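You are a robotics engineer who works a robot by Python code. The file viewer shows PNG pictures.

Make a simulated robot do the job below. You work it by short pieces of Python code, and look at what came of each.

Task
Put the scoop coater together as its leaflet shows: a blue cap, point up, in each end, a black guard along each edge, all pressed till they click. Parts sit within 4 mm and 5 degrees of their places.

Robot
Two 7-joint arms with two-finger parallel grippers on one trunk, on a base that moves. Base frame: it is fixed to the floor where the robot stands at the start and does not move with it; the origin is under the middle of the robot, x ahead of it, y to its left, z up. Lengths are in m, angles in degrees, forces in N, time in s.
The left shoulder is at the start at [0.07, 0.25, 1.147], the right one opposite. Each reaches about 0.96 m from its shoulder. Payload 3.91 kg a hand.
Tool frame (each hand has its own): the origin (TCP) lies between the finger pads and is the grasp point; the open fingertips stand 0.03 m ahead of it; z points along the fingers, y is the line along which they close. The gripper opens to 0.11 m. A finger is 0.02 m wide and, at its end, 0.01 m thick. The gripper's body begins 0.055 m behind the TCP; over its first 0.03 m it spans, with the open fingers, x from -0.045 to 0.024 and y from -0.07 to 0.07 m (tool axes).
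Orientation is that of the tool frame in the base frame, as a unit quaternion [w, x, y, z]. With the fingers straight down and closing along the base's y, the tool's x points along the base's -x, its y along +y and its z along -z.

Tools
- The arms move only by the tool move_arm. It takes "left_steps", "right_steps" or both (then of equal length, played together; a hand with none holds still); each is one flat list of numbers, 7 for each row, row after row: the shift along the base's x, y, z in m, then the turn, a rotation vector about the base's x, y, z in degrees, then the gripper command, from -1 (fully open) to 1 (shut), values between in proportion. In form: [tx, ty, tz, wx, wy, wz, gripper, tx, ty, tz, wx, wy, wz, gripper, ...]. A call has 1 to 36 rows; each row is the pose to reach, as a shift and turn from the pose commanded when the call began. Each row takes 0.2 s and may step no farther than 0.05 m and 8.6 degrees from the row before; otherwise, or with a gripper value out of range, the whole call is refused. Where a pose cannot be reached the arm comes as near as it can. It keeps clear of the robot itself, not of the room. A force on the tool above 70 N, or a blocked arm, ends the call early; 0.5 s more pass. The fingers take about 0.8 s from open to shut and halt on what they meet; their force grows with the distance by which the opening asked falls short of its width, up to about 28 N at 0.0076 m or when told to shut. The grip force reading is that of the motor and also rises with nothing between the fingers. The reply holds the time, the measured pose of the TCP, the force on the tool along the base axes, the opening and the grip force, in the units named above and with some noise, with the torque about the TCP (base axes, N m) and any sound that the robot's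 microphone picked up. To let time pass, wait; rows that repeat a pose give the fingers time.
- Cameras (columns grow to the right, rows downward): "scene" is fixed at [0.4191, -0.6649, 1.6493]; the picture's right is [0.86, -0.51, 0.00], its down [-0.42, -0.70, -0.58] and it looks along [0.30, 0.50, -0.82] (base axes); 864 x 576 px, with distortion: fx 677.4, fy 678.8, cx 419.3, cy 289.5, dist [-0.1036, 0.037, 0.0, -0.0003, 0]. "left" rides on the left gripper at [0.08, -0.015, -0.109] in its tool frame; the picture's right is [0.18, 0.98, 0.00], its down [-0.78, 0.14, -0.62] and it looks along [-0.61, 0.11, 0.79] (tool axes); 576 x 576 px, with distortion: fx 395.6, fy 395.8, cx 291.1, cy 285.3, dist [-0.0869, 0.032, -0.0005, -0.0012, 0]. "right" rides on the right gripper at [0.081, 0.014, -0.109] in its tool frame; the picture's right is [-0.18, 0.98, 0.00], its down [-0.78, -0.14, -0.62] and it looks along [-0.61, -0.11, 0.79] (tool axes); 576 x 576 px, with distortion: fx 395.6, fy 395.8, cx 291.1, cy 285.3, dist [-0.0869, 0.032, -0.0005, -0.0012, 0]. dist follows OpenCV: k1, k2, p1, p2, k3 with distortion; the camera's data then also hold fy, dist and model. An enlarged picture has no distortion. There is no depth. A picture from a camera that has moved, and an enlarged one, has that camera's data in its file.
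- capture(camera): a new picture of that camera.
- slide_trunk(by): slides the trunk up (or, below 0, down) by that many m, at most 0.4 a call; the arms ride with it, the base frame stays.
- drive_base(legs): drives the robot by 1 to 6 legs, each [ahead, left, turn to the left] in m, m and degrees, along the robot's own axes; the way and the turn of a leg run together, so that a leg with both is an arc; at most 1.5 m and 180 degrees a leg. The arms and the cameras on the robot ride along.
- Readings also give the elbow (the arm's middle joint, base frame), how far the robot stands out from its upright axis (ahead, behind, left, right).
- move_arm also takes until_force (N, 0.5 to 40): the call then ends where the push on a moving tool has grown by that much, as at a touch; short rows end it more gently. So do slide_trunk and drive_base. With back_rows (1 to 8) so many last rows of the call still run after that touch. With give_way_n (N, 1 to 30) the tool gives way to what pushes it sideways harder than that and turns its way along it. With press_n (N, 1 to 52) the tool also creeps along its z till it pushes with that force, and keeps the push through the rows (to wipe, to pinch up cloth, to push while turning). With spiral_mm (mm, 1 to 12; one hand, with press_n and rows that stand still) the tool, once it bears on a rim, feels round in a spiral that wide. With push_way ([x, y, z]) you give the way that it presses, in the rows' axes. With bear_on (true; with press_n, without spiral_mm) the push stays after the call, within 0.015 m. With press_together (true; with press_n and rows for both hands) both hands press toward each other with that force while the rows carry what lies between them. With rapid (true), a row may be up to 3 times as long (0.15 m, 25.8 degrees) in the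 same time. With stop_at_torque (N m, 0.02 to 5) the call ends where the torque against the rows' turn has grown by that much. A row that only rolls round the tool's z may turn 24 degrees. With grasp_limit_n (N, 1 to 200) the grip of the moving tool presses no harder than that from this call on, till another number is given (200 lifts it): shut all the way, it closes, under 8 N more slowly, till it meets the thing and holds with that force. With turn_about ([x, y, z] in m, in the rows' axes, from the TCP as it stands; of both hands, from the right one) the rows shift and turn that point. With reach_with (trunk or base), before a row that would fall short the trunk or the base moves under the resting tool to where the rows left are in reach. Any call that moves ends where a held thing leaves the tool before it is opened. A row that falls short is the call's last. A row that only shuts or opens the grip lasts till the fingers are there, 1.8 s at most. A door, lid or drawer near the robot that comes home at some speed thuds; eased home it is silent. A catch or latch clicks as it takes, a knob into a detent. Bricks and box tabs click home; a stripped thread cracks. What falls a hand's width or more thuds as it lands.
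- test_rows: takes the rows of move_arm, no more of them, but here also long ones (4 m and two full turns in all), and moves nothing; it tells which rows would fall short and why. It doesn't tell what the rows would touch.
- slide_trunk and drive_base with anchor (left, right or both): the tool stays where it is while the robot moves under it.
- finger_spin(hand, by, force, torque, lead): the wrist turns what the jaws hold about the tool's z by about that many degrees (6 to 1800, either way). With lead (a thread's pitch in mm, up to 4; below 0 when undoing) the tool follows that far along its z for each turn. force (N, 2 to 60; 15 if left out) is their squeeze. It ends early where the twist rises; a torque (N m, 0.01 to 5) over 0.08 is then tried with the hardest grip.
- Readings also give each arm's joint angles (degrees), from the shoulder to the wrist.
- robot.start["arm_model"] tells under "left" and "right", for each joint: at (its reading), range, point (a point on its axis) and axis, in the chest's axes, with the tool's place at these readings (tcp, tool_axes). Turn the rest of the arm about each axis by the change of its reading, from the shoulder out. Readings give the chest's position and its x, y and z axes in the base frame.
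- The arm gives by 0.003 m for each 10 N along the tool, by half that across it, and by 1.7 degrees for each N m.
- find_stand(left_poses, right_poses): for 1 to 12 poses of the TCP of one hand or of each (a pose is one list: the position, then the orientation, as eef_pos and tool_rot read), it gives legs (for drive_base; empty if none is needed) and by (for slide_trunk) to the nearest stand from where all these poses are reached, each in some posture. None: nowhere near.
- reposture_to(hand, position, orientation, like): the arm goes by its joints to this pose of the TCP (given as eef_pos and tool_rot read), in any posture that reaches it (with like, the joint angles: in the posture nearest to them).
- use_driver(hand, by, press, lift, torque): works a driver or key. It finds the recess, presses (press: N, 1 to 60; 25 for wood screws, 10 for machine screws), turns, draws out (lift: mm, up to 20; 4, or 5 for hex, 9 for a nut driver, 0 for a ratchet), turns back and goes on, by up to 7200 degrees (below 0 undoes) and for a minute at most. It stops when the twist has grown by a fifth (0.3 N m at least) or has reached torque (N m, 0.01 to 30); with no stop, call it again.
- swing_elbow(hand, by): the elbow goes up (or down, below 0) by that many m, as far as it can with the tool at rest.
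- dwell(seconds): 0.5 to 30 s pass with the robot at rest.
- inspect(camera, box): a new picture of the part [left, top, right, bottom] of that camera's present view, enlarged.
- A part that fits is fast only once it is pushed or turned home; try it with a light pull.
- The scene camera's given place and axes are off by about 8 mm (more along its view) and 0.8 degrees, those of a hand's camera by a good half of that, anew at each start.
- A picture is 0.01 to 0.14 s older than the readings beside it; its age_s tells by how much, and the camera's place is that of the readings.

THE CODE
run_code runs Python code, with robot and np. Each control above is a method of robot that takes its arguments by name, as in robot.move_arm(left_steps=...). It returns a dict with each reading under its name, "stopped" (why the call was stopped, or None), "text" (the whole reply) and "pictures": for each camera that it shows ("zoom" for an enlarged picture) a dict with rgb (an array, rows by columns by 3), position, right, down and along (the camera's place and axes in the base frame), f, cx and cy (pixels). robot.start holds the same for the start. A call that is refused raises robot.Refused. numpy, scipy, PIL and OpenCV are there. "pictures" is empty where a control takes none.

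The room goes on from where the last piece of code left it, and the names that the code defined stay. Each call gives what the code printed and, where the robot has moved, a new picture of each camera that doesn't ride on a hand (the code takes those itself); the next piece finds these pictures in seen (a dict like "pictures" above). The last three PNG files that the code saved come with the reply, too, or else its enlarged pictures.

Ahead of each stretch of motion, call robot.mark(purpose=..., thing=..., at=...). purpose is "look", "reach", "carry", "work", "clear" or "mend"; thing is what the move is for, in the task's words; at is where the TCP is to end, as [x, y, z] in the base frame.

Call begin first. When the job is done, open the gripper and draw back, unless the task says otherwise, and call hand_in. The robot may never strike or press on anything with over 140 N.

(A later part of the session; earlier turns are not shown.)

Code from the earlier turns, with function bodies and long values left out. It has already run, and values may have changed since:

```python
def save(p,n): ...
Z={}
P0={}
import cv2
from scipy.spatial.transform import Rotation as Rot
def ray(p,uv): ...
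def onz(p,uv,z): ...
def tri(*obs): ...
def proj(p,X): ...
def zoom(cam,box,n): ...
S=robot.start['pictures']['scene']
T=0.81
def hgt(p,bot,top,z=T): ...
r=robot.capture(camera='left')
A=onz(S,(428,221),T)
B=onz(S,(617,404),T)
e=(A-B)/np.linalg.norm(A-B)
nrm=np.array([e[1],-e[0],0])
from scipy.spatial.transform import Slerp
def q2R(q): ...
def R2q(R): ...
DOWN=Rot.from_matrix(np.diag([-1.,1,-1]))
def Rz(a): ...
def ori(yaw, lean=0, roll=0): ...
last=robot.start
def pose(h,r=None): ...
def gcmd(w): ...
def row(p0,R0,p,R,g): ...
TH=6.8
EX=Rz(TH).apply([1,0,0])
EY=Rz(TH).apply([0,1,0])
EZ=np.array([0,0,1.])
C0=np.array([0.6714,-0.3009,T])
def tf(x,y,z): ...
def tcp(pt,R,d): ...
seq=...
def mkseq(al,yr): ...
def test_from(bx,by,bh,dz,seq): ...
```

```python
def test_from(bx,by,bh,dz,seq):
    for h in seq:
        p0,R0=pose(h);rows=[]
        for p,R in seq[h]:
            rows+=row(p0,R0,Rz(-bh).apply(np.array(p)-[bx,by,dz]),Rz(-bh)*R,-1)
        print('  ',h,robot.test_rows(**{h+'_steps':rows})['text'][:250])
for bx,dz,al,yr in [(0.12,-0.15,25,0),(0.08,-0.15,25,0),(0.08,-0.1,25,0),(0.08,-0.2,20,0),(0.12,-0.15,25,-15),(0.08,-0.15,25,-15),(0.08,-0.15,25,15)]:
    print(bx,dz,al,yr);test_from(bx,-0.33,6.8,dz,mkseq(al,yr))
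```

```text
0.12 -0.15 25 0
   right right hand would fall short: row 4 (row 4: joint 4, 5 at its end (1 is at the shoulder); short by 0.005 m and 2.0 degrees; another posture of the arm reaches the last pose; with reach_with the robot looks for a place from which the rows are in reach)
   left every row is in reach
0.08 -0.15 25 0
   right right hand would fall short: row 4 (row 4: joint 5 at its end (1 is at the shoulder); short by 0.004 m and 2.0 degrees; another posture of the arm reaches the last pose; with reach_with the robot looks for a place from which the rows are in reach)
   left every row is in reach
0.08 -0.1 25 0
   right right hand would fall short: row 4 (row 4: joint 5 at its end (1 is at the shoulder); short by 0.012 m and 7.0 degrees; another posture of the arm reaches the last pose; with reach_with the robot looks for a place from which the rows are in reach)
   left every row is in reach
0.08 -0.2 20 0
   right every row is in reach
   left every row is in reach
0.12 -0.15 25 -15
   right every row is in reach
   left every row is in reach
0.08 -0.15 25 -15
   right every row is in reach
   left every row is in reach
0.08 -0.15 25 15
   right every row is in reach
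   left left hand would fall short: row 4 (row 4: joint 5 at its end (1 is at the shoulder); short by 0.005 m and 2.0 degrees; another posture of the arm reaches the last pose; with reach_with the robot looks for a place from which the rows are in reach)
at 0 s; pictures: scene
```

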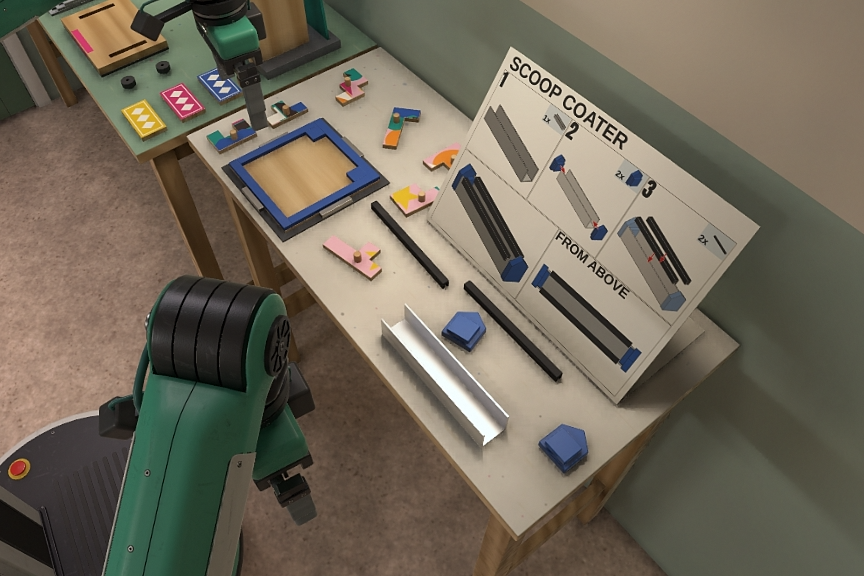

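```python
test_from(0.09,-0.33,6.8,-0.19,mkseq(24,0))
robot.mark(purpose='reach',thing='blue caps',at=[0.65,-0.19,1.105])
last=robot.drive_base(legs=[[0.068,-0.337,6.6]]);print(last['text'])
P1={c:robot.capture(camera=c)['pictures'][c] for c in ('left','right')}
for c in P1: save(P1[c],c+'.png')
RD={'0':robot.start,'1':last}
```

```text
right every row is in reach
   left every row is in reach
time: 2.4
left_eef_pos: [0.6481, -0.1932, 1.1055]
left_tool_rot: [-0.001, -0.058, 0.998, 0.0]
left_wrist_force: [-0.7, -0.2, 0.3]
left_wrist_torque: [-0.01, -0.01, -0.01]
left_finger_gap: 0.1103
left_finger_force: 0.0
left_joint angles: [92.7, 24.6, -71.1, 95.2, -85.6, 109.6, -108.3]
left_elbow: [0.4786, 0.1125, 1.169]
right_eef_pos: [0.5475, -0.6812, 1.089]
right_tool_rot: [-0.001, -0.058, 0.998, 0.0]
right_wrist_force: [0.3, 0.2, 0.1]
right_wrist_torque: [0.0, 0.01, 0.0]
right_finger_gap: 0.1101
right_finger_force: 0.0
right_joint angles: [67.8, 75.7, -41.3, 124.2, -78.8, 115.2, -131.4]
right_elbow: [0.3396, -0.9433, 1.119]
trunk travel left (down, up): [-0.582, 0.358]
robot x, y, heading: [0.0863, -0.3372, 6.7]
stands out: [0.623, 0.29, 0.478, 0.715]
chest position: [0.0926, -0.3339, 1.1481]
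chest axes: [[0.9933, 0.1159, -0.0032], [-0.1159, 0.9933, -0.0003], [0.0032, 0.0006, 1.0]]
at 2 s; pictures: scene, left.png, right.png
```

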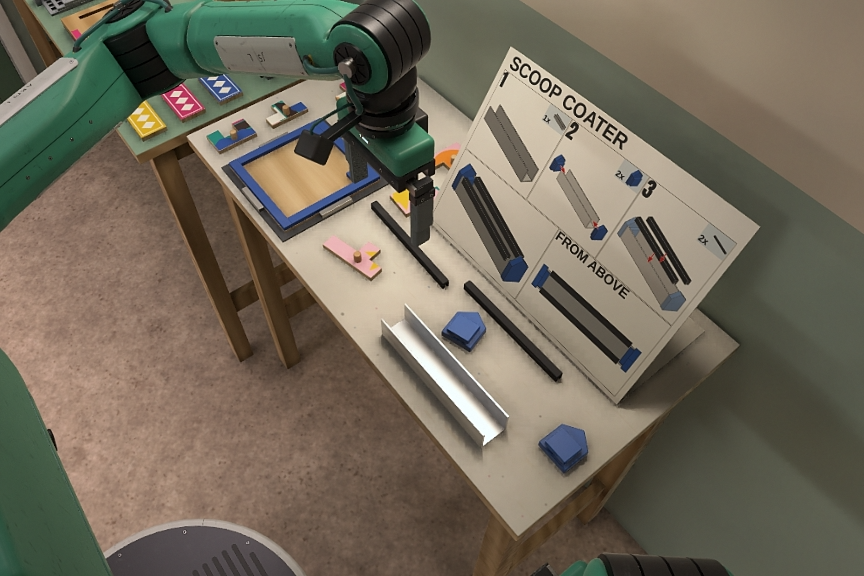

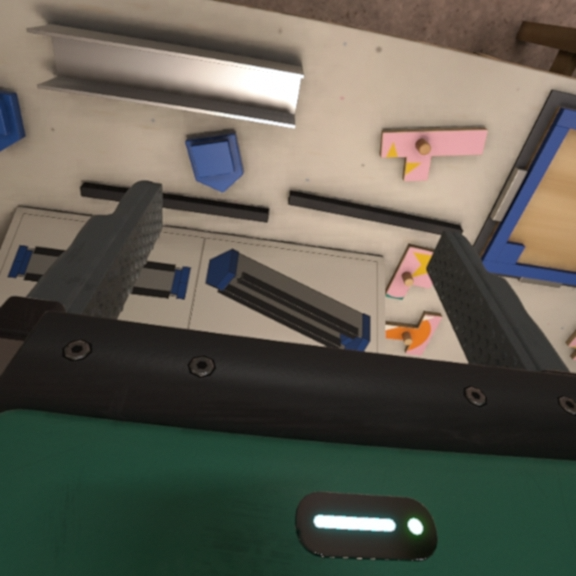

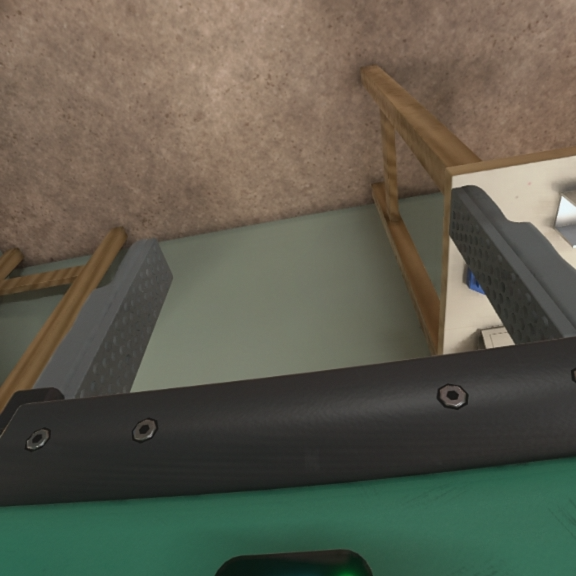

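```python
META={'r1':('right','0'),'l1':('left','0')}
zoom('left',[0,0,250,230],'l2');zoom('left',[240,0,480,230],'l3');zoom('right',[430,130,576,270],'r2')
META.update(l2=('left','1'),l3=('left','1'),r2=('right','1'))
for k in ('0','1'):
    for h in ('left','right'):
        p,R=pose(h,RD[k]);P=(P0 if k=='0' else P1)[h]
        print(h,R.inv().apply(P['position']-p),R.inv().apply(P['along']),R.inv().apply(P['right']))
```

```text
left [ 0.0796 -0.0158 -0.1096] [-0.6064  0.1086  0.7878] [ 0.1759  0.9845 -0.0003]
right [ 0.0807  0.0141 -0.1107] [-0.6081 -0.1092  0.7863] [-0.1784  0.984  -0.0012]
left [ 0.0814 -0.0141 -0.1083] [-0.6053  0.1093  0.7885] [0.1786 0.9839 0.0007]
right [ 0.0801  0.0159 -0.1091] [-0.6062 -0.1089  0.7878] [-0.1763  0.9844  0.0004]
at 2 s; pictures: l2.png, l3.png, r2.png
```

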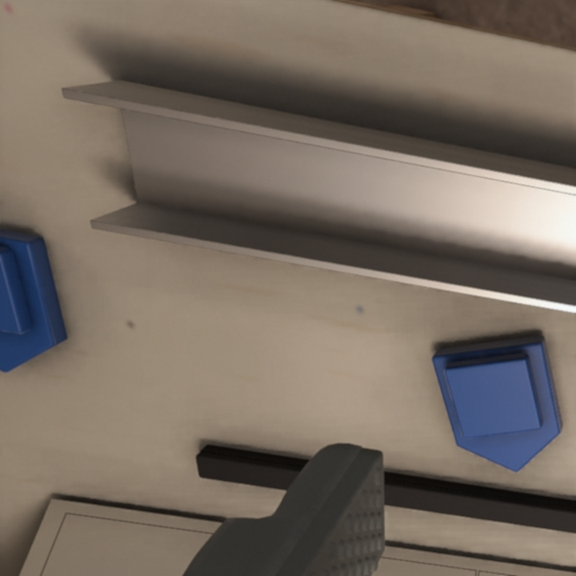

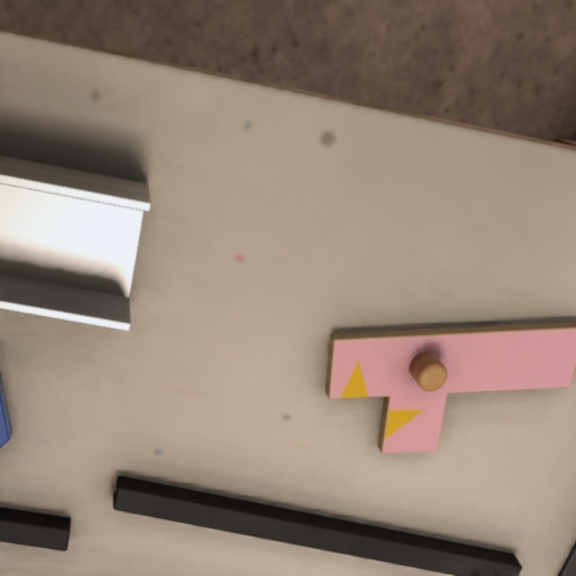

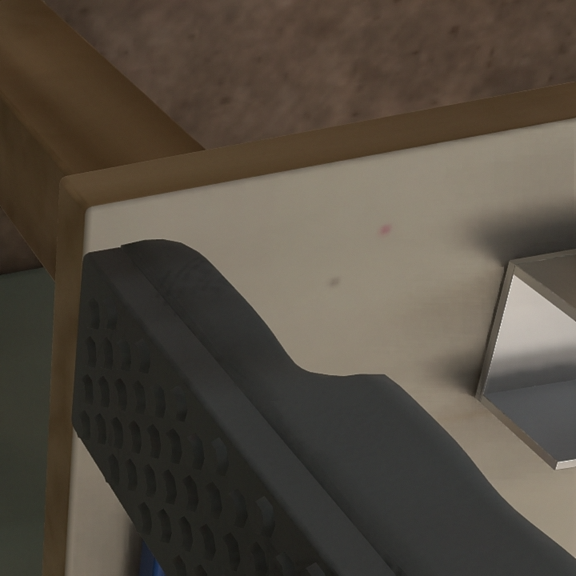

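```python
zoom('scene',[340,140,460,260],'h4');zoom('left',[90,120,500,380],'lf');zoom('right',[90,130,530,400],'rf')
for n,h in (('h4','left'),('lf','left'),('rf','right')):
    p,R=pose(h)
    print(n,proj(Z[n],p+R.apply([[sx*.01,sy*.055,.03] for sy in(-1,1) for sx in (-1,1)])))
```

```text
h4 [[510.7613 445.0171]
 [441.3724 485.5309]
 [241.2118 174.0751]
 [173.8475 209.5819]]
lf [[ 91.8038 270.9424]
 [ 89.246  209.0966]
 [443.0633 324.1456]
 [467.3009 270.9812]]
rf [[105.0707 297.263 ]
 [ 82.1935 247.4833]
 [431.3835 248.3898]
 [433.4119 190.5705]]
at 2 s; pictures: h4.png, lf.png, rf.png
```

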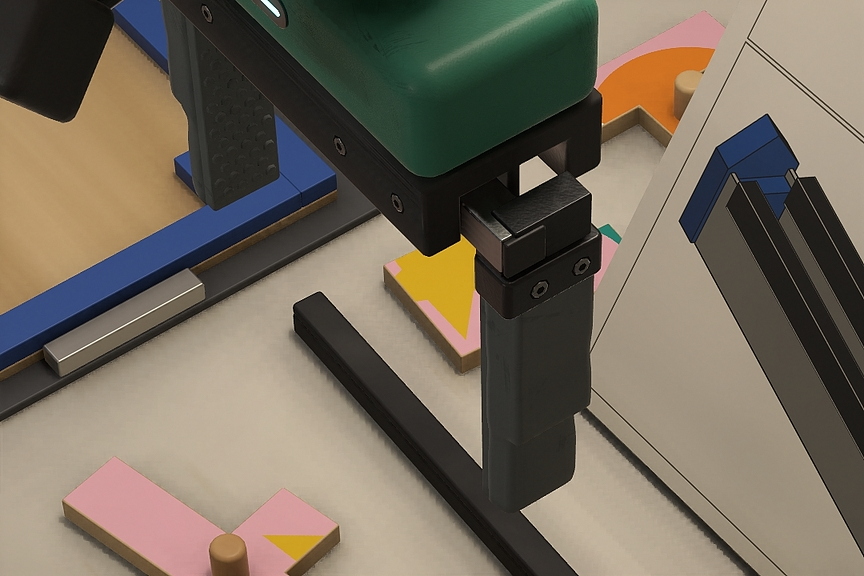

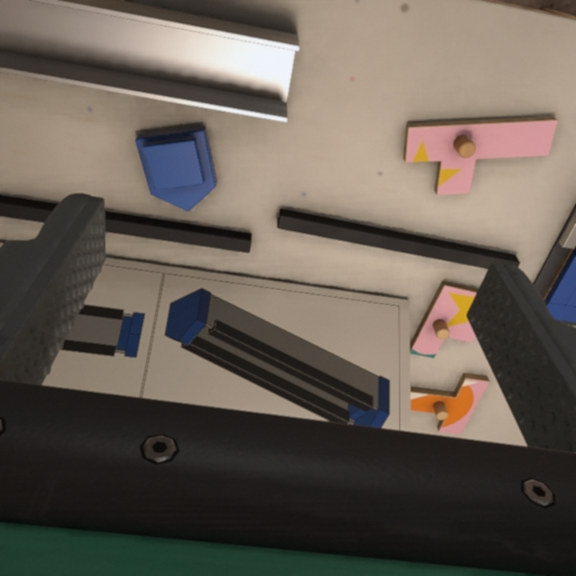

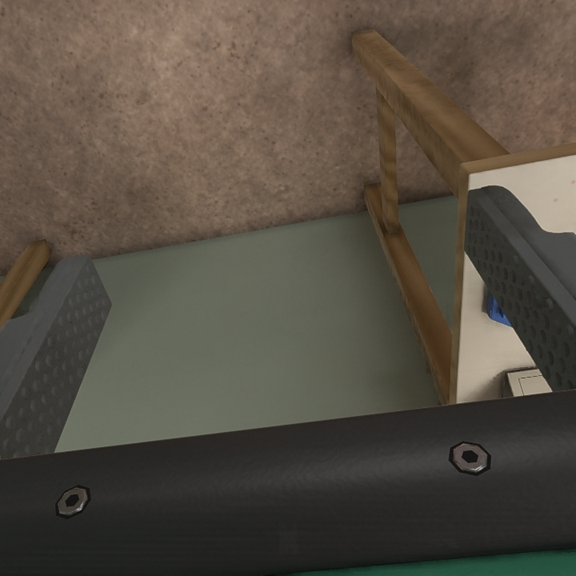

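```python
MOUNT={'left':[],'right':[]}
def camR(P):
    M=np.c_[P['right'],P['down'],P['along']];U,_,V=np.linalg.svd(M);return Rot.from_matrix(U@V)
def logm(r,PP):
    for h in PP:
        p,R=pose(h,r);MOUNT[h].append((R.inv().apply(PP[h]['position']-p),R.inv()*camR(PP[h])))
logm(RD['0'],P0);logm(RD['1'],P1)
def snap():
    PP={c:robot.capture(camera=c)['pictures'][c] for c in ('left','right')};logm(last,PP);return PP
robot.mark(purpose='reach',thing='blue caps',at=[0.648,-0.193,0.915])
last=robot.slide_trunk(by=-0.19);print(last['text'])
P2=snap()
zoom('left',[0,0,340,340],'l4');zoom('left',[236,0,576,340],'l5');save(P2['right'],'right.png')
```

```text
time: 5.1
left_eef_pos: [0.6482, -0.1952, 0.9149]
left_tool_rot: [-0.001, -0.056, 0.998, 0.001]
left_wrist_force: [-0.7, 0.1, 0.4]
left_wrist_torque: [-0.02, 0.01, 0.01]
left_finger_gap: 0.1103
left_finger_force: 0.0
left_joint angles: [92.7, 24.5, -71.1, 95.0, -85.7, 109.7, -108.4]
left_elbow: [0.4775, 0.1124, 0.9789]
right_eef_pos: [0.5477, -0.6837, 0.8989]
right_tool_rot: [-0.001, -0.058, 0.998, 0.001]
right_wrist_force: [-0.4, 0.4, 0.0]
right_wrist_torque: [-0.01, -0.02, 0.01]
right_finger_gap: 0.1101
right_finger_force: 0.0
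right_joint angles: [67.5, 75.7, -41.2, 124.0, -78.9, 115.2, -131.5]
right_elbow: [0.339, -0.9455, 0.9292]
trunk travel left (down, up): [-0.392, 0.548]
robot x, y, heading: [0.0863, -0.3371, 6.7]
stands out: [0.623, 0.29, 0.475, 0.716]
chest position: [0.0909, -0.3353, 0.9574]
chest axes: [[0.9933, 0.1158, -0.0033], [-0.1158, 0.9933, 0.0012], [0.0034, -0.0008, 1.0]]
at 5 s; pictures: scene, l4.png, l5.png, right.png
```

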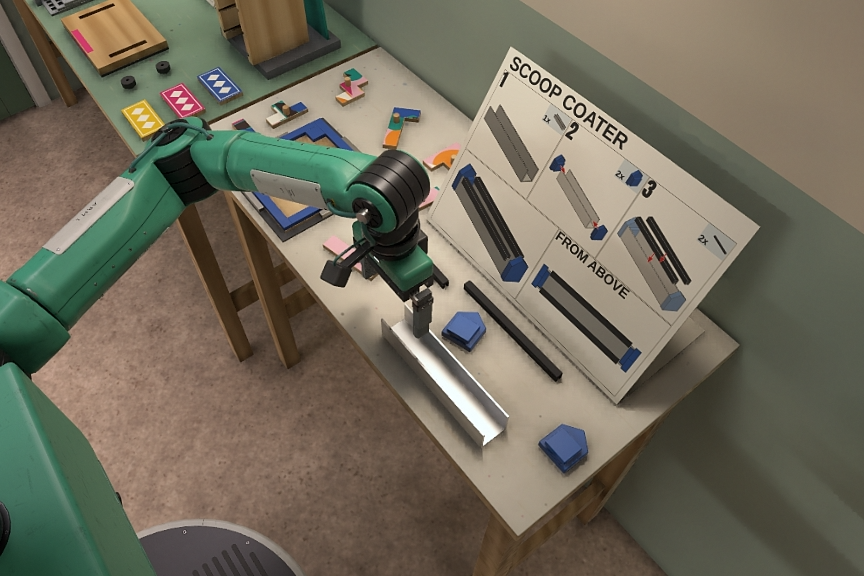

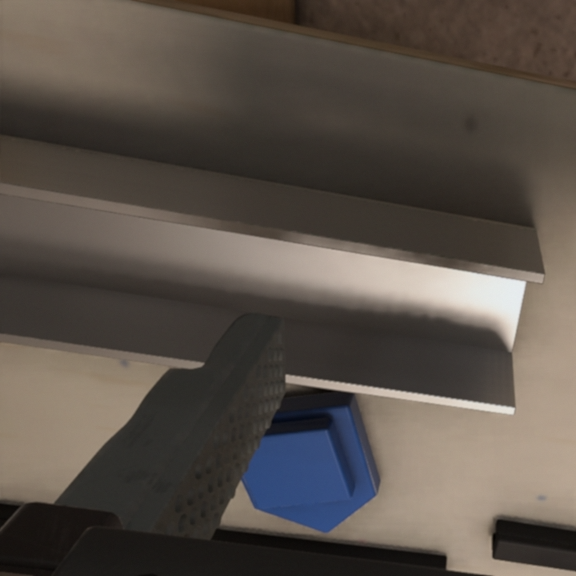

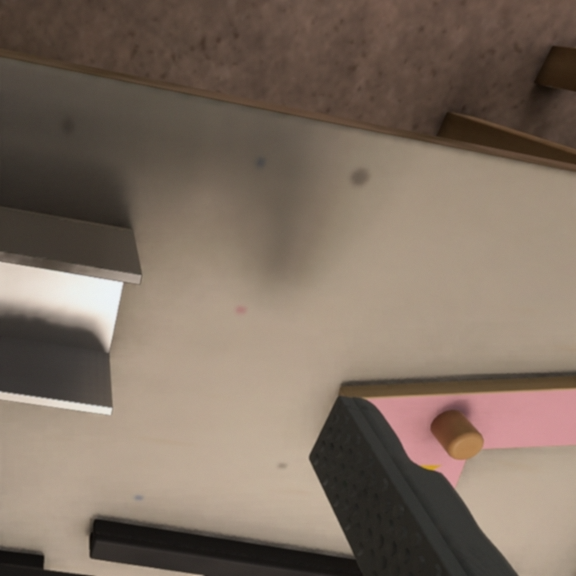

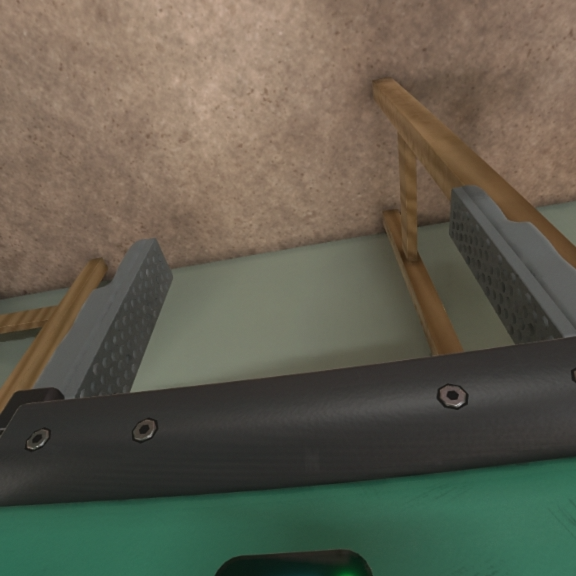

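```python
from scipy.optimize import least_squares
def nom(h):
    s=-1 if h=='left' else 1
    a=np.array([-0.6062,-0.109*s,0.7878]);a/=np.linalg.norm(a);r=np.array([-0.177*s,0.9842,0]);r-=a*(a@r);r/=np.linalg.norm(r)
    return np.array([0.0805,0.0145*s,-0.1092]),Rot.from_matrix(np.c_[r,np.cross(a,r),a])
NOM={h:nom(h) for h in ('left','right')}
def toolof(P,h):
    t,Rm=NOM[h];R=camR(P)*Rm.inv();return P['position']-R.apply(t),R
for PP in (P0,P1,P2):
    for h in PP: p,R=toolof(PP[h],h);print(h,p,(R*DOWN.inv()).as_rotvec(degrees=True))
CAM={n:'scene' for n in ('a','b','c','d','s1','s2','s3','h1','h2','h3','h4')}
CAM.update({n:'left' for n in ('l1','l2','l3','l4','l5','lf','L0')});CAM.update({n:'right' for n in ('r1','r2','rf','R0')})
Z['L0']=P0['left'];Z['R0']=P0['right']
def spot(n,uv,r=11):
    im=Z[n]['rgb'].astype(float)[...,1];u,v=uv
    for it in range(2):
        ui,vi=int(round(u)),int(round(v));y0,x0=max(vi-r,0),max(ui-r,0);w=im[y0:vi+r+1,x0:ui+r+1];yy,xx=np.mgrid[:w.shape[0],:w.shape[1]]
        m=(np.hypot(xx+x0-u,yy+y0-v)>r*0.85);A=np.c_[xx[m],yy[m],np.ones(m.sum())];c=np.linalg.lstsq(A,w[m],rcond=None)[0]
        d=cv2.GaussianBlur(c[0]*xx+c[1]*yy+c[2]-w,(0,0),1);d=np.clip(d-0.4*d.max(),0,None);u,v=(d*xx).sum()/d.sum()+x0,(d*yy).sum()/d.sum()+y0
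    return (u,v) if np.hypot(u-uv[0],v-uv[1])<3 else uv
OBS={}
def add(name,**o):
    for n,uv in o.items(): OBS.setdefault(name,{})[n]=spot(n,uv) if name.startswith('sp') else uv
add('sp1',s1=(254,454),l1=(168,61),l3=(327,138),l5=(359,177))
add('sp2',s1=(370,435),l1=(148,181),l3=(239,258),l5=(241,310))
add('sp3',s1=(297,499),l1=(88,60),l3=(247,125),l5=(260,162))
add('sp4',s1=(430,314),l1=(270,322),l3=(286,417),l5=(282,465))
add('sp5',s1=(547,362),l1=(169,368),l3=(157,452),l5=(138,497))
add('sp6',s1=(99,247),l1=(531,100))
add('sp7',s3=(190,213),l3=(95,95),l5=(68,126))
add('sp8',s3=(552,281),l2=(359,310),l4=(124,363))
add('sp9',d=(518,380),l2=(130,324),r1=(424,370))
add('sp10',s2=(283,303),l2=(8,8),r1=(284,176),r2=(385,230))
add('sp11',s2=(331,305),r1=(266,212),r2=(335,282))
add('sp12',s2=(402,448),r1=(108,218));add('sp13',s2=(484,407),r1=(124,287))
add('tNR',s3=(569,505),l2=(63,89),r1=(405,267))
add('tFR',s3=(662,435),l2=(92,227),r1=(438,355),r2=(556,469))
add('tFL',s3=(290,30),l3=(130,329),l5=(111,414))
add('tNL',s3=(201,85),l3=(150,203),l5=(141,275))
add('bNR',d=(180,560),r1=(398,187),r2=(509,261))
add('caP',a=(557,114),l2=(517,472),l4=(327,532));add('caL',a=(359,111),l2=(561,433),l4=(377,494))
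# points fixed in the tool frame
TOBS=[('lf','left',(1,-1),(104,199)),('lf','left',(-1,-1),(106,256)),('lf','left',(1,1),(489,266)),('lf','left',(-1,1),(468,315)),
      ('rf','right',(1,-1),(92,258)),('rf','right',(-1,-1),(112,304)),('rf','right',(1,1),(466,194)),('rf','right',(-1,1),(464,249))]
SOBS=[('L0',-1,1,(77,350)),('L0',-1,0,(202,365.5)),('L0',1,0,(475,396)),('R0',-1,1,(38,438.5)),('R0',-1,0,(145,429.5)),('R0',1,0,(452.5,396))]
CORR={c:np.zeros(6) for c in ('scene','left','right')}
def fix(P,c,x=None):
    x=CORR[c] if x is None else x
    R=camR(P);Q=dict(P);Q['position']=P['position']+R.apply(x[:3]);M=(R*Rot.from_rotvec(x[3:])).as_matrix();Q['right'],Q['down'],Q['along']=M.T;return Q
def F(n): return fix(Z[n],CAM[n])
TPRI=None
def BA(verbose=True):
    global T,PTS,EXTRA
    names=list(OBS);X0=[tri(*[(F(n),uv) for n,uv in OBS[k].items()])[0] for k in names]
    x0=np.r_[CORR['scene'],CORR['left'],CORR['right'],T,0.009,0.024,-0.06,0.025,0.05,np.ravel(X0)]
    def res(x,lab=None):
        cc=dict(scene=x[:6],left=x[6:12],right=x[12:18]);Q={n:fix(Z[n],CAM[n],cc[CAM[n]]) for n in set(n for k in names for n in OBS[k])|{'lf','rf','L0','R0','h4'}};X=x[24:].reshape(-1,3);o=[]
        def ad(l,v):
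            o.append(np.atleast_1d(v))
            if lab is not None and np.abs(v).max()>2: print(l,v)
        for k,Xi in zip(names,X):
            for n,uv in OBS[k].items():
                dist=np.linalg.norm(Xi-Q[n]['position'])
                ad((k,n),(proj(Q[n],Xi)[0]-uv)/np.hypot(0.5 if k.startswith('sp') else 1.0,Q[n]['f']*0.00015/dist))
            if k.startswith('sp'): ad(k,(Xi[2]-x[18])/0.0001)
        for n,h,(sx,sy),uv in TOBS:
            p,R=toolof(Z[n],h);ad((n,sx,sy),(proj(Q[n],p+R.apply([sx*x[19],sy*.0551,.03]))[0]-uv)/2.5)
        p,R=toolof(P1['left'],'left')
        for sx,uv in ((1,(215,211)),(-1,(280,178))): ad('h4',(proj(Q['h4'],p+R.apply([sx*x[19],.0551,.03]))[0]-uv)/4)
        for n,sy,k,uv in SOBS:
            p,R=toolof(Z[n],CAM[n]);ad((n,sy,k),(proj(Q[n],p+R.apply([x[20],sy*x[22+k],x[21]]))[0]-uv)/1.0)
        ad('sc',x[:6]/np.r_[.008,.008,.012,[.014]*3])
        for i in (6,12): ad('hc',x[i:i+6]/np.r_[[.004]*3,[.008]*3])
        if TPRI: ad('T',(x[18]-TPRI[0])/TPRI[1])
        return np.concatenate(o)
    s=least_squares(res,x0,x_scale=0.001);x=s.x
    if verbose: res(x,1)
    CORR.update(scene=x[:6],left=x[6:12],right=x[12:18]);T=x[18];EXTRA=x[19:24];PTS=dict(zip(names,x[24:].reshape(-1,3)))
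    sd=np.sqrt(np.diag(np.linalg.inv(s.jac.T@s.jac)))
    print('rms',np.sqrt(np.mean(s.fun**2)),CORR,'T',T,sd[18],EXTRA,'sd',sd[6:18])
BA()
for k in PTS:
    if not k.startswith('sp'): print(k,PTS[k])
```

```text
left [0.574  0.0735 1.1054] [0.133  0.114  0.0519]
right [ 0.4181 -0.3992  1.0884] [ 0.0439  0.0764 -0.0801]
left [ 0.647  -0.1929  1.1046] [-0.0518  0.1656  6.7463]
right [ 0.5477 -0.6798  1.0889] [-0.024   0.1143  6.6949]
left [ 0.6486 -0.1957  0.9149] [0.1285 0.1426 6.7325]
right [ 0.5485 -0.6823  0.898 ] [0.2108 0.1735 6.669 ]
hc [-0.9893 -0.5985  2.3724  0.482  -0.6991  0.9534]
rms 0.5854325947460862 {'scene': array([-0.0085,  0.0007, -0.0035,  0.0005, -0.0006, -0.0046]), 'left': array([-0.0048,  0.0005,  0.0025, -0.0037, -0.0031,  0.003 ]), 'right': array([-0.004 , -0.0024,  0.0095,  0.0039, -0.0056,  0.0076])} T 0.8196105434456165 0.0005796781613579476 [ 0.009   0.0244 -0.0641  0.0248  0.0454] sd [0.0003 0.0003 0.0007 0.0005 0.0006 0.0005 0.0003 0.0003 0.0007 0.0007
 0.0012 0.0005]
tNR [ 0.6536 -0.4117  0.8592]
tFR [ 0.6962 -0.4064  0.8595]
tFL [ 0.6694 -0.1884  0.8582]
tNL [ 0.6264 -0.1941  0.8594]
bNR [ 0.6537 -0.4119  0.8195]
caP [ 0.7623 -0.2382  0.83  ]
caL [ 0.737  -0.2221  0.8294]
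at 5 s; pictures: none, as the robot has not moved
```

```python
def capfit(pts):
    bl,br,tr,ap,tl=pts  # bottom(+y), bottom(-y), shoulder(-y), apex, shoulder(+y)
    w=(bl-br)+(tl-tr);u=(tl-bl)+(tr-br);yaw=np.degrees(np.arctan2(u[1]-w[0],u[0]+w[1]))
    U=Rz(yaw).apply([1,0,0]);c=(bl+br+tr+tl)/4;o=c-U*(((c-(bl+br)/2))@U)
    return o,yaw,np.linalg.norm(w)/2,np.linalg.norm(u)/2,(ap-o)@U
CP={'a':[(206,301),(484,466),(637,274),(556,115),(359,111)],'b':[(202,234),(432,486),(637,329),(597,138),(403,78)]}
CAP={n:capfit([onz(F(n),u,T+.011) for u in CP[n]]) for n in CP};print(CAP)
C0=np.mean([PTS[k] for k in('tNR','tFR','tFL','tNL')],0);C0[2]=T;print(C0)
CMD={h:toolof(P2[h],h) for h in P2};G={'left':-1.,'right':-1.}
from scipy.interpolate import PchipInterpolator
def path(h,wps,dl=0.03,da=6.5):
    P=[CMD[h][0]]+[np.array(w[0],float) for w in wps];R=[CMD[h][1]]+[w[1] for w in wps];g=[G[h]]
    for w in wps: g.append(w[2] if len(w)>2 else g[-1])
    L=[max(np.linalg.norm(P[i+1]-P[i])/dl,np.degrees((R[i+1]*R[i].inv()).magnitude())/da,0.3) for i in range(len(wps))]
    return np.r_[0,np.cumsum(L)],np.array(P),Rot.concatenate(R),g
def mkrows(W,dl=0.03,da=6.5,n=None,hold=0):
    pa={h:path(h,W[h],dl,da) for h in W};n=n or int(np.ceil(max(v[0][-1] for v in pa.values())));out={}
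    t=np.arange(1,n+1)/n;t=0.6*t+0.4*(3*t**2-2*t**3)
    for h,(s,P,R,g) in pa.items():
        ss=np.clip(t*s[-1],0,s[-1]);pp=PchipInterpolator(s,P)(ss);RR=Slerp(s,R)(ss);gg=np.interp(ss,s,g)
        rows=[row(*CMD[h],pp[i],RR[i],gg[i]) for i in range(n)];rows+=[rows[-1]]*hold;out[h+'_steps']=sum(rows,[])
    return out
def brief(r):
    print('t',r['time'],'stopped',r['stopped'],[l for l in r['text'].split('\n') if l.split(':')[0] not in robot.start])
    for h in ('left','right'): print(' ',h,np.array(r[h+'_eef_pos']),'F',r[h+'_wrist_force'],'M',r[h+'_wrist_torque'],'gap',r[h+'_finger_gap'],r[h+'_finger_force'],'q',r[h+'_joint angles'])
def go(W,dl=0.03,da=6.5,n=None,hold=0,test=True,**kw):
    global last,PP,NOW
    rows=mkrows(W,dl,da,n,hold)
    if test:
        t=robot.test_rows(**rows)['text']
        if 'every row is in reach' not in t: print('NOT MOVED',t);raise RuntimeError(t)
    last=robot.move_arm(**rows,**kw);brief(last);PP=snap();NOW={h:toolof(PP[h],h) for h in PP}
    for h in W:
        G[h]=rows[h+'_steps'][-1]
        CMD[h]=NOW[h] if last['stopped'] else (np.array(W[h][-1][0],float),W[h][-1][1])
        print('  ',h,'now',NOW[h][0],'err mm',1000*(NOW[h][0]-W[h][-1][0]),'deg',(NOW[h][1]*W[h][-1][1].inv()).as_rotvec(degrees=True))
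    return last
AL=24;HC={'left':'a','right':'b'}
def pickpose(h,z):
    o,yaw=CAP[HC[h]][:2];R=ori(yaw,AL);tip=o+0.023*Rz(yaw).apply([1,0,0]);tip[2]=T+z;return tcp(tip,R,0.03),R
W={h:[(*pickpose(h,0.055),gcmd(0.07))] for h in HC};print(W)
robot.mark(purpose='reach',thing='blue caps',at=list(map(float,pickpose('right',0.006)[0])))
go(W)
P3=PP;zoom('left',[120,60,480,400],'l6');zoom('right',[120,60,480,400],'r3');CAM.update(l6='left',r3='right')
```

```text
{'a': (array([ 0.709 , -0.2622,  0.8306]), np.float64(23.910206688322134), np.float64(0.04941971068989152), np.float64(0.04121395613824556), np.float64(0.0580568623688046)), 'b': (array([ 0.7225, -0.4709,  0.8306]), np.float64(6.177719959450103), np.float64(0.04914238450654505), np.float64(0.04125182734559234), np.float64(0.057961100487359606))}
[ 0.6614 -0.3002  0.8196]
{'left': [(array([ 0.7411, -0.2479,  0.902 ]), Rotation.from_matrix(array([[-0.8351, -0.4053, -0.3718],
                            [-0.3703,  0.9142, -0.1649],
                            [ 0.4067,  0.    , -0.9135]])), -0.27272727272727293)], 'right': [(array([ 0.7575, -0.4671,  0.902 ]), Rotation.from_matrix(array([[-0.9082, -0.1076, -0.4044],
                            [-0.0983,  0.9942, -0.0438],
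                            [ 0.4067,  0.    , -0.9135]])), -0.27272727272727293)]}
t 8.3 stopped None ["left joints allow a turn about the tool's z of: [60.0, -300.0]", "right joints allow a turn about the tool's z of: [330.0, -30.0]"]
  left [ 0.7394 -0.2466  0.9036] F [-0.7, 0.4, 0.1] M [0.01, 0.01, 0.04] gap 0.0701 0.0 q [98.7, 8.6, -85.9, 55.2, -63.3, 108.3, -110.1]
  right [ 0.7552 -0.4659  0.9023] F [1.0, 0.5, 0.3] M [-0.05, 0.01, -0.04] gap 0.0702 0.0 q [101.6, 28.7, -91.7, 67.7, -65.9, 115.0, -135.8]
   left now [ 0.7398 -0.2469  0.9024] err mm [-1.3717  0.9771  0.3423] deg [-0.1662 -0.0901 -0.0357]
   right now [ 0.7549 -0.4651  0.9018] err mm [-2.6479  2.0361 -0.2448] deg [-0.0475 -0.3047  0.1565]
at 8 s; pictures: scene, l6.png, r3.png
```

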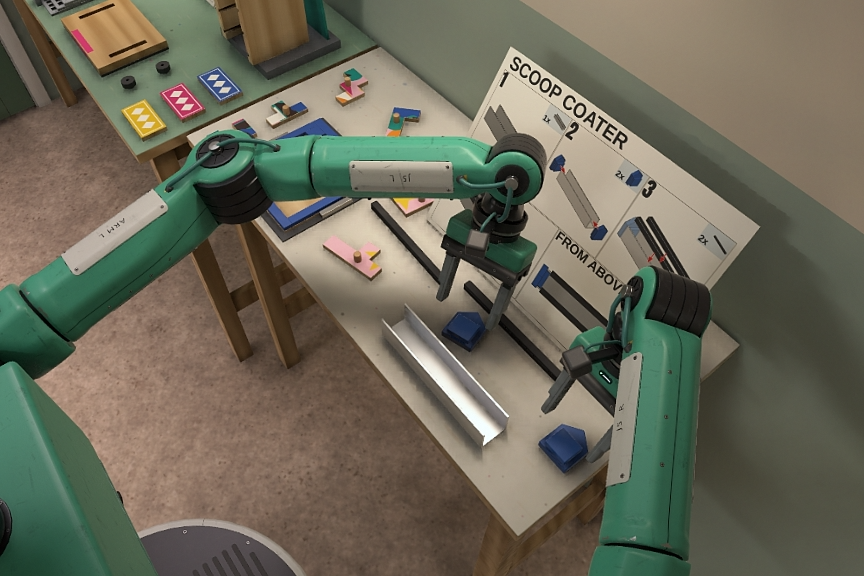

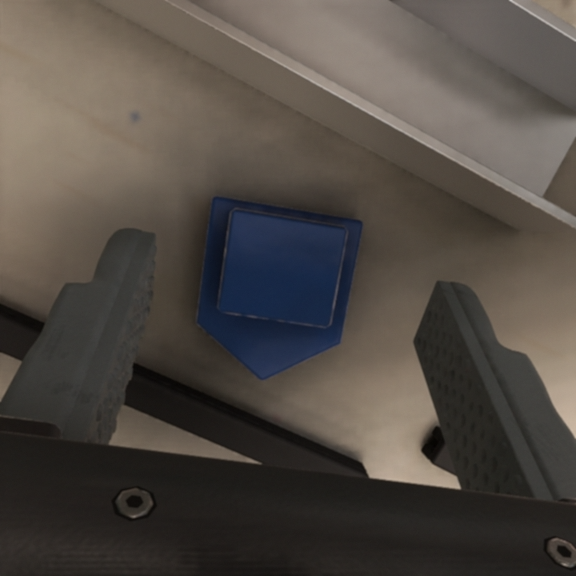

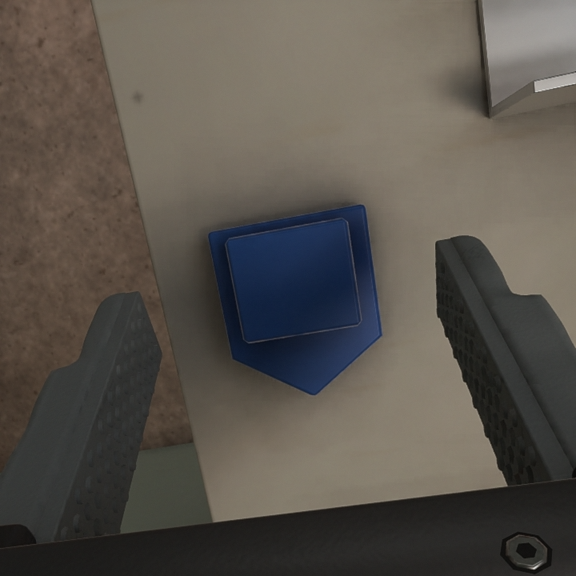

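```python
zoom('left',[0,0,576,500],'l7');zoom('right',[100,0,576,420],'r4');CAM.update(l7='left',r4='right')
for n in ('l7','r4'):
    print(n,{k:tuple(proj(F(n),X)[0].round()) for k,X in PTS.items() if (np.abs(proj(F(n),X)[0]-288)<288).all()})
print(capfit([onz(F('l6'),u,T+.011) for u in [(363,221),(212,196),(196,323),(262,380),(342,343)]]))
print(capfit([onz(F('r3'),u,T+.011) for u in [(366,204),(208,233),(233,359),(314,396),(382,335)]]))
```

```text
l7 {'sp2': (np.float64(523.0), np.float64(196.0)), 'sp3': (np.float64(556.0), np.float64(114.0)), 'sp4': (np.float64(515.0), np.float64(312.0)), 'sp5': (np.float64(423.0), np.float64(313.0)), 'sp7': (np.float64(471.0), np.float64(61.0)), 'sp8': (np.float64(204.0), np.float64(133.0)), 'tFL': (np.float64(480.0), np.float64(204.0)), 'tNL': (np.float64(534.0), np.float64(113.0)), 'caP': (np.float64(282.0), np.float64(296.0)), 'caL': (np.float64(330.0), np.float64(274.0))}
r4 {'sp9': (np.float64(365.0), np.float64(288.0)), 'sp10': (np.float64(281.0), np.float64(24.0)), 'sp11': (np.float64(258.0), np.float64(68.0)), 'sp12': (np.float64(123.0), np.float64(59.0)), 'sp13': (np.float64(125.0), np.float64(149.0)), 'tFR': (np.float64(420.0), np.float64(144.0)), 'bNR': (np.float64(376.0), np.float64(49.0))}
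(array([ 0.7092, -0.2612,  0.8306]), np.float64(24.36310630934359), np.float64(0.04954884211363114), np.float64(0.04085301520696502), np.float64(0.057360392977184725))
(array([ 0.7222, -0.4691,  0.8306]), np.float64(6.436830250233227), np.float64(0.04929240544356605), np.float64(0.04095848100772385), np.float64(0.057631135934636535))
at 8 s; pictures: l7.png, r4.png
```

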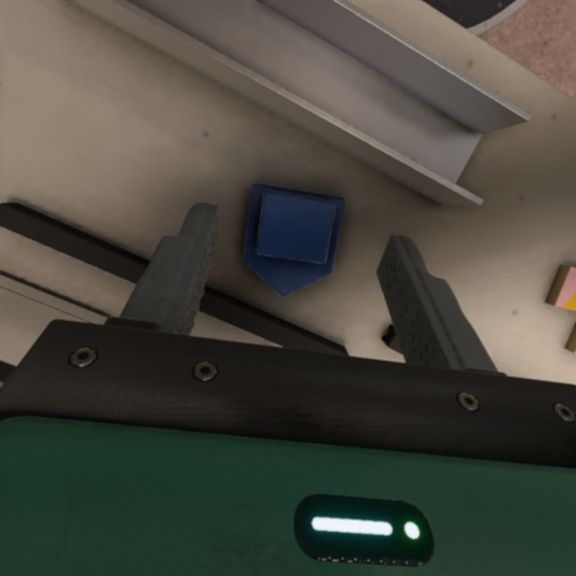

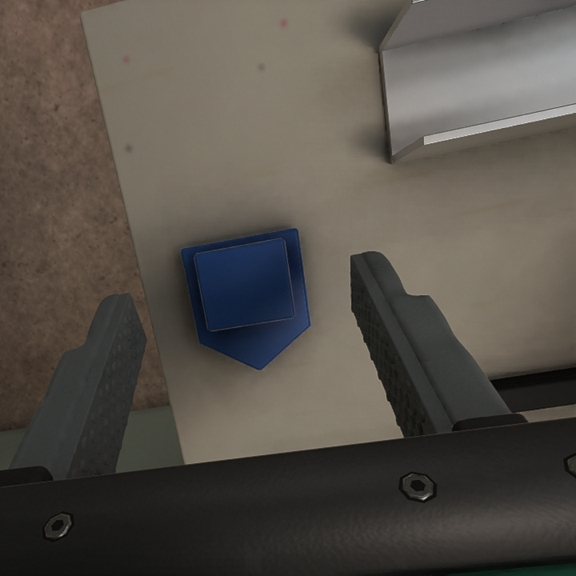

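```python
add('sp2',l7=(520,197));add('sp3',l7=(554,116));add('sp4',l7=(515,311));add('sp8',l6=(134,117));add('tFL',l7=(480,205));add('tNL',l7=(530,118));add('caP',l6=(262,380));add('caL',l6=(342,343))
add('sp10',r4=(284,22));add('sp11',r4=(261,67));add('sp12',r4=(126,59));add('sp13',r4=(128,148));add('tFR',r4=(424,144));add('bNR',r4=(378,49))
add('cbP',b=(598,137),r3=(314,396));add('cbL',b=(403,78),r3=(382,335),l2=(63,342))
def BA(verbose=True):
    global T,PTS,EXTRA,VIEW
    names=list(OBS);X0=[tri(*[(F(n),uv) for n,uv in OBS[k].items()])[0] for k in names]
    used=sorted(set(n for k in names for n in OBS[k]));key=lambda n:tuple(np.round(Z[n]['position'],4))
    views=sorted(set(key(n) for n in used if CAM[n]!='scene'));nv=len(views)
    x0=np.r_[CORR['scene'],CORR['left'],CORR['right'],T,0.009,0.024,-0.06,0.025,0.05,np.zeros(6*nv),np.ravel(X0)]
    def res(x,lab=None):
        cc=dict(scene=x[:6],left=x[6:12],right=x[12:18]);V=x[24:24+6*nv].reshape(-1,6)
        Q={n:fix(Z[n],CAM[n],cc[CAM[n]]+(V[views.index(key(n))] if CAM[n]!='scene' else 0)) for n in used};X=x[24+6*nv:].reshape(-1,3);o=[]
        Q0={n:fix(Z[n],CAM[n],cc[CAM[n]]) for n in set([t[0] for t in TOBS]+['L0','R0','h4'])}
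        def ad(l,v):
            o.append(np.atleast_1d(v))
            if lab is not None and np.abs(v).max()>2: print(l,v)
        for k,Xi in zip(names,X):
            for n,uv in OBS[k].items():
                dist=np.linalg.norm(Xi-Q[n]['position'])
                ad((k,n),(proj(Q[n],Xi)[0]-uv)/np.hypot(0.4 if k.startswith('sp') else 1.0,Q[n]['f']*0.00012/dist))
            if k.startswith('sp'): ad(k,(Xi[2]-x[18])/0.0001)
        for n,h,(sx,sy),uv in TOBS:
            p,R=toolof(Z[n],h);ad((n,sx,sy),(proj(Q0[n],p+R.apply([sx*x[19],sy*.0551,.03]))[0]-uv)/2.5)
        p,R=toolof(P1['left'],'left')
        for sx,uv in ((1,(215,211)),(-1,(280,178))): ad('h4',(proj(Q0['h4'],p+R.apply([sx*x[19],.0551,.03]))[0]-uv)/6)
        for n,sy,k,uv in SOBS:
            p,R=toolof(Z[n],CAM[n]);ad((n,sy,k),(proj(Q0[n],p+R.apply([x[20],sy*x[22+k],x[21]]))[0]-uv)/1.0)
        ad('sc',x[:6]/np.r_[.008,.008,.012,[.014]*3])
        for i in (6,12): ad('hc',x[i:i+6]/np.r_[.004,.004,.006,[.008]*3])
        for v,k in zip(V,views): ad(k,v/np.r_[[.0005]*3,[.0012]*3])
        if TPRI: ad('T',(x[18]-TPRI[0])/TPRI[1])
        return np.concatenate(o)
    s=least_squares(res,x0,x_scale=0.001,max_nfev=8);x=s.x
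    if verbose: res(x,1)
    CORR.update(scene=x[:6],left=x[6:12],right=x[12:18]);T=x[18];EXTRA=x[19:24];PTS=dict(zip(names,x[24+6*nv:].reshape(-1,3)));VIEW=dict(zip(views,x[24:24+6*nv].reshape(-1,6)))
    sd=np.sqrt(np.diag(np.linalg.inv(s.jac.T@s.jac)))
    print('rms',np.sqrt(np.mean(s.fun**2)),CORR,'T',T,sd[18],EXTRA,'sd',sd[6:18]);print(np.array(list(VIEW.values())))
TOBS+=[('l6','left',(1,-.636),(155,233)),('l6','left',(1,.636),(437,281)),('l6','left',(-1,.636),(413,341)),('r3','right',(1,-.637),(139,292)),('r3','right',(-1,-.637),(162,355)),('r3','right',(1,.637),(435,241))]
import time;t0=time.time();BA();print(time.time()-t0)
for k in PTS:
    if not k.startswith('sp'): print(k,PTS[k])
print({n:capfit([onz(F(n),u,T+.011) for u in CP[n]]) for n in CP})
CAP={'a':capfit([onz(F('l6'),u,T+.0105) for u in [(363,221),(212,196),(196,323),(262,380),(342,343)]]),'b':capfit([onz(F('r3'),u,T+.0105) for u in [(366,204),(208,233),(233,359),(314,396),(382,335)]])};print(CAP)
```

```text
('cbL', 'l2') [-1.1704  3.0738]
rms 0.5289576455861097 {'scene': array([-0.0029,  0.0015, -0.001 ,  0.001 , -0.0073, -0.0063]), 'left': array([-0.0057,  0.0013,  0.0037,  0.0013,  0.0034,  0.0014]), 'right': array([-0.0039, -0.002 ,  0.0105,  0.0043, -0.0039,  0.0063])} T 0.8179267378574518 0.000626335270618243 [ 0.0092  0.0231 -0.0632  0.025   0.0456] sd [0.0003 0.0003 0.0006 0.0016 0.0014 0.0013 0.0002 0.0003 0.0005 0.0017
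 0.0015 0.0015]
[[ 0.0002 -0.0004  0.0001  0.0008  0.0004  0.0001]
 [-0.     -0.0001  0.0001  0.0001 -0.0004  0.0001]
 [-0.0001 -0.0004 -0.0001  0.0009 -0.0004  0.0003]
 [-0.0001  0.0002  0.0003 -0.0006 -0.0002  0.0002]
 [ 0.0006 -0.0003 -0.0007  0.0003  0.0002  0.0004]
 [-0.      0.0002 -0.0005 -0.0003  0.0007 -0.0003]
 [-0.0001  0.0005  0.0002 -0.0008  0.      0.0001]]
3.202348232269287
tNR [ 0.6544 -0.4106  0.8576]
tFR [ 0.6971 -0.4052  0.8578]
tFL [ 0.6693 -0.1874  0.8569]
tNL [ 0.6266 -0.1929  0.8566]
bNR [ 0.6546 -0.4107  0.8176]
caP [ 0.7618 -0.2368  0.8286]
caL [ 0.7364 -0.2209  0.8283]
cbP [ 0.7811 -0.4627  0.8284]
cbL [ 0.7625 -0.4395  0.8252]
{'a': (array([ 0.7089, -0.2609,  0.8289]), np.float64(24.127165580727223), np.float64(0.04943279444003959), np.float64(0.0411260453060421), np.float64(0.057930721259525565)), 'b': (array([ 0.7233, -0.4695,  0.8289]), np.float64(6.422352857747249), np.float64(0.049088302342851976), np.float64(0.04112429648672555), np.float64(0.05777829813675711))}
{'a': (array([ 0.7088, -0.2608,  0.8284]), np.float64(24.53685299812872), np.float64(0.04986270170717618), np.float64(0.04107689489498438), np.float64(0.05764811319461466)), 'b': (array([ 0.7227, -0.469 ,  0.8284]), np.float64(6.5276689914853865), np.float64(0.04960972797579785), np.float64(0.04122400346099399), np.float64(0.058003150823111735))}
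at 8 s; pictures: none, as the robot has not moved
```

```python
CMD=dict(NOW)
W={h:[pickpose(h,0.0065)] for h in HC}
robot.mark(purpose='reach',thing='blue caps',at=list(map(float,W['right'][0][0])))
go(W,dl=0.012)
def grip(D,**kw):
    global last,PP,NOW
    last=robot.move_arm(**{h+'_steps':[0,0,0,0,0,0,g] for h,g in D.items()},**kw);G.update(D);brief(last);PP=snap();NOW={h:toolof(PP[h],h) for h in PP}
zoom('left',[120,60,480,400],'l8');zoom('right',[120,60,480,400],'r5');CAM.update(l8='left',r5='right');zoom('scene',[420,280,640,490],'s4');CAM['s4']='scene'
```

```text
t 9.8 stopped None ["left joints allow a turn about the tool's z of: [60.0, -300.0]", "right joints allow a turn about the tool's z of: [330.0, -30.0]"]
  left [ 0.7416 -0.2452  0.8536] F [0.6, 0.8, -0.2] M [0.01, 0.02, 0.01] gap 0.0701 0.0 q [95.0, 9.6, -87.3, 57.3, -65.3, 104.5, -110.4]
  right [ 0.7586 -0.4663  0.8527] F [1.0, 0.7, 0.3] M [0.02, -0.01, -0.03] gap 0.0702 0.0 q [102.8, 28.6, -101.8, 68.6, -62.2, 107.4, -138.8]
   left now [ 0.7396 -0.2448  0.8518] err mm [-1.2348  1.2929 -0.0433] deg [-0.2215  0.0336 -0.0403]
   right now [ 0.759  -0.4657  0.8533] err mm [ 1.3473 -0.7584  1.4573] deg [-0.0854  0.0468 -0.2344]
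at 10 s; pictures: scene, l8.png, r5.png, s4.png
```

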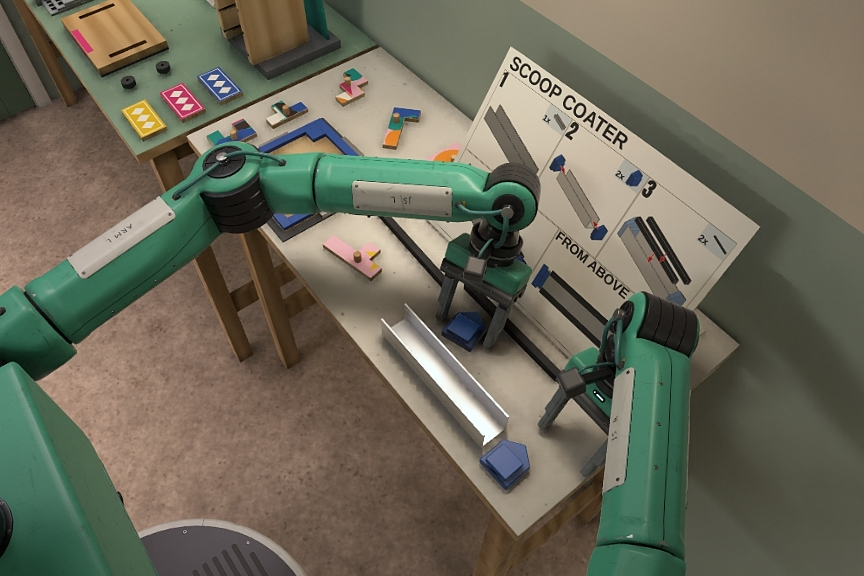

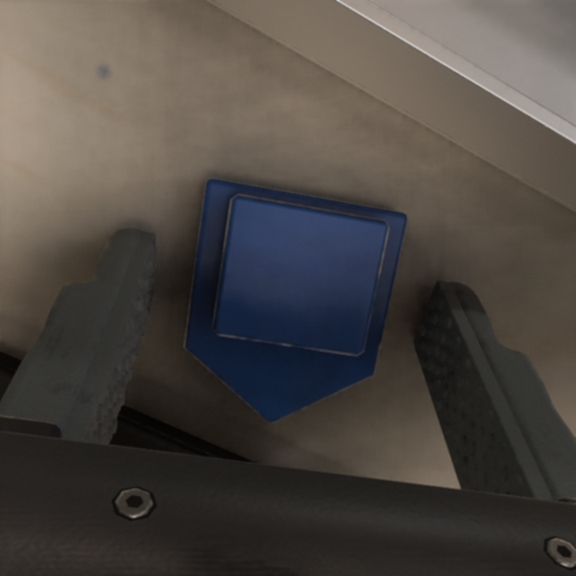

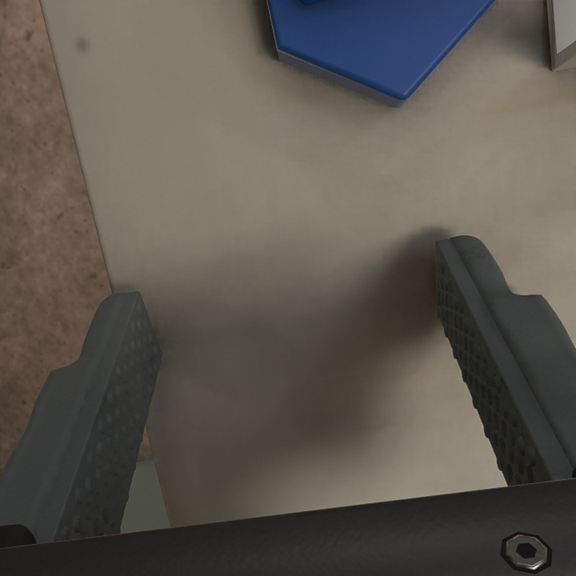

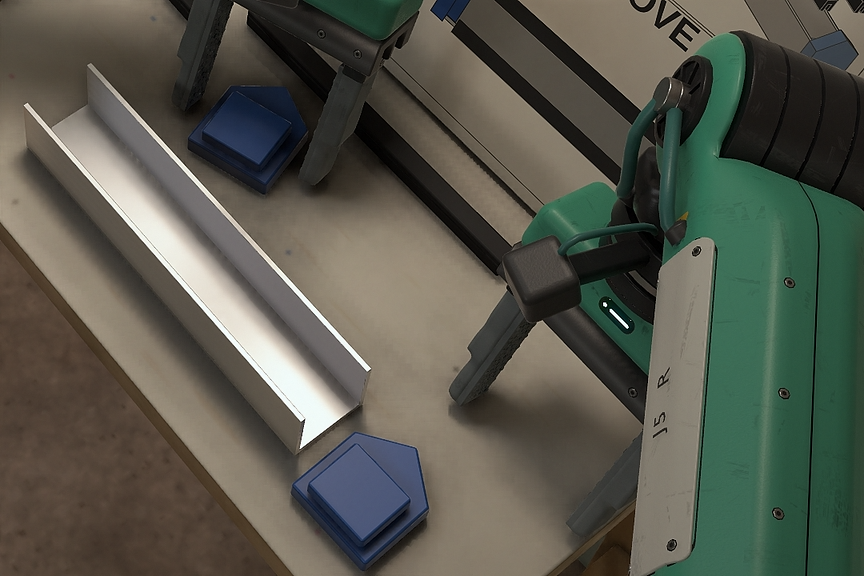

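```python
def zm(cam,box,n): CAM[n]=cam; return zoom(cam,box,n)
zm('scene',[465,410,545,500],'b2');zm('right',[200,0,520,200],'r6');zm('scene',[370,295,520,455],'s5')
```

```text
at 10 s; pictures: b2.png, r6.png, s5.png
```

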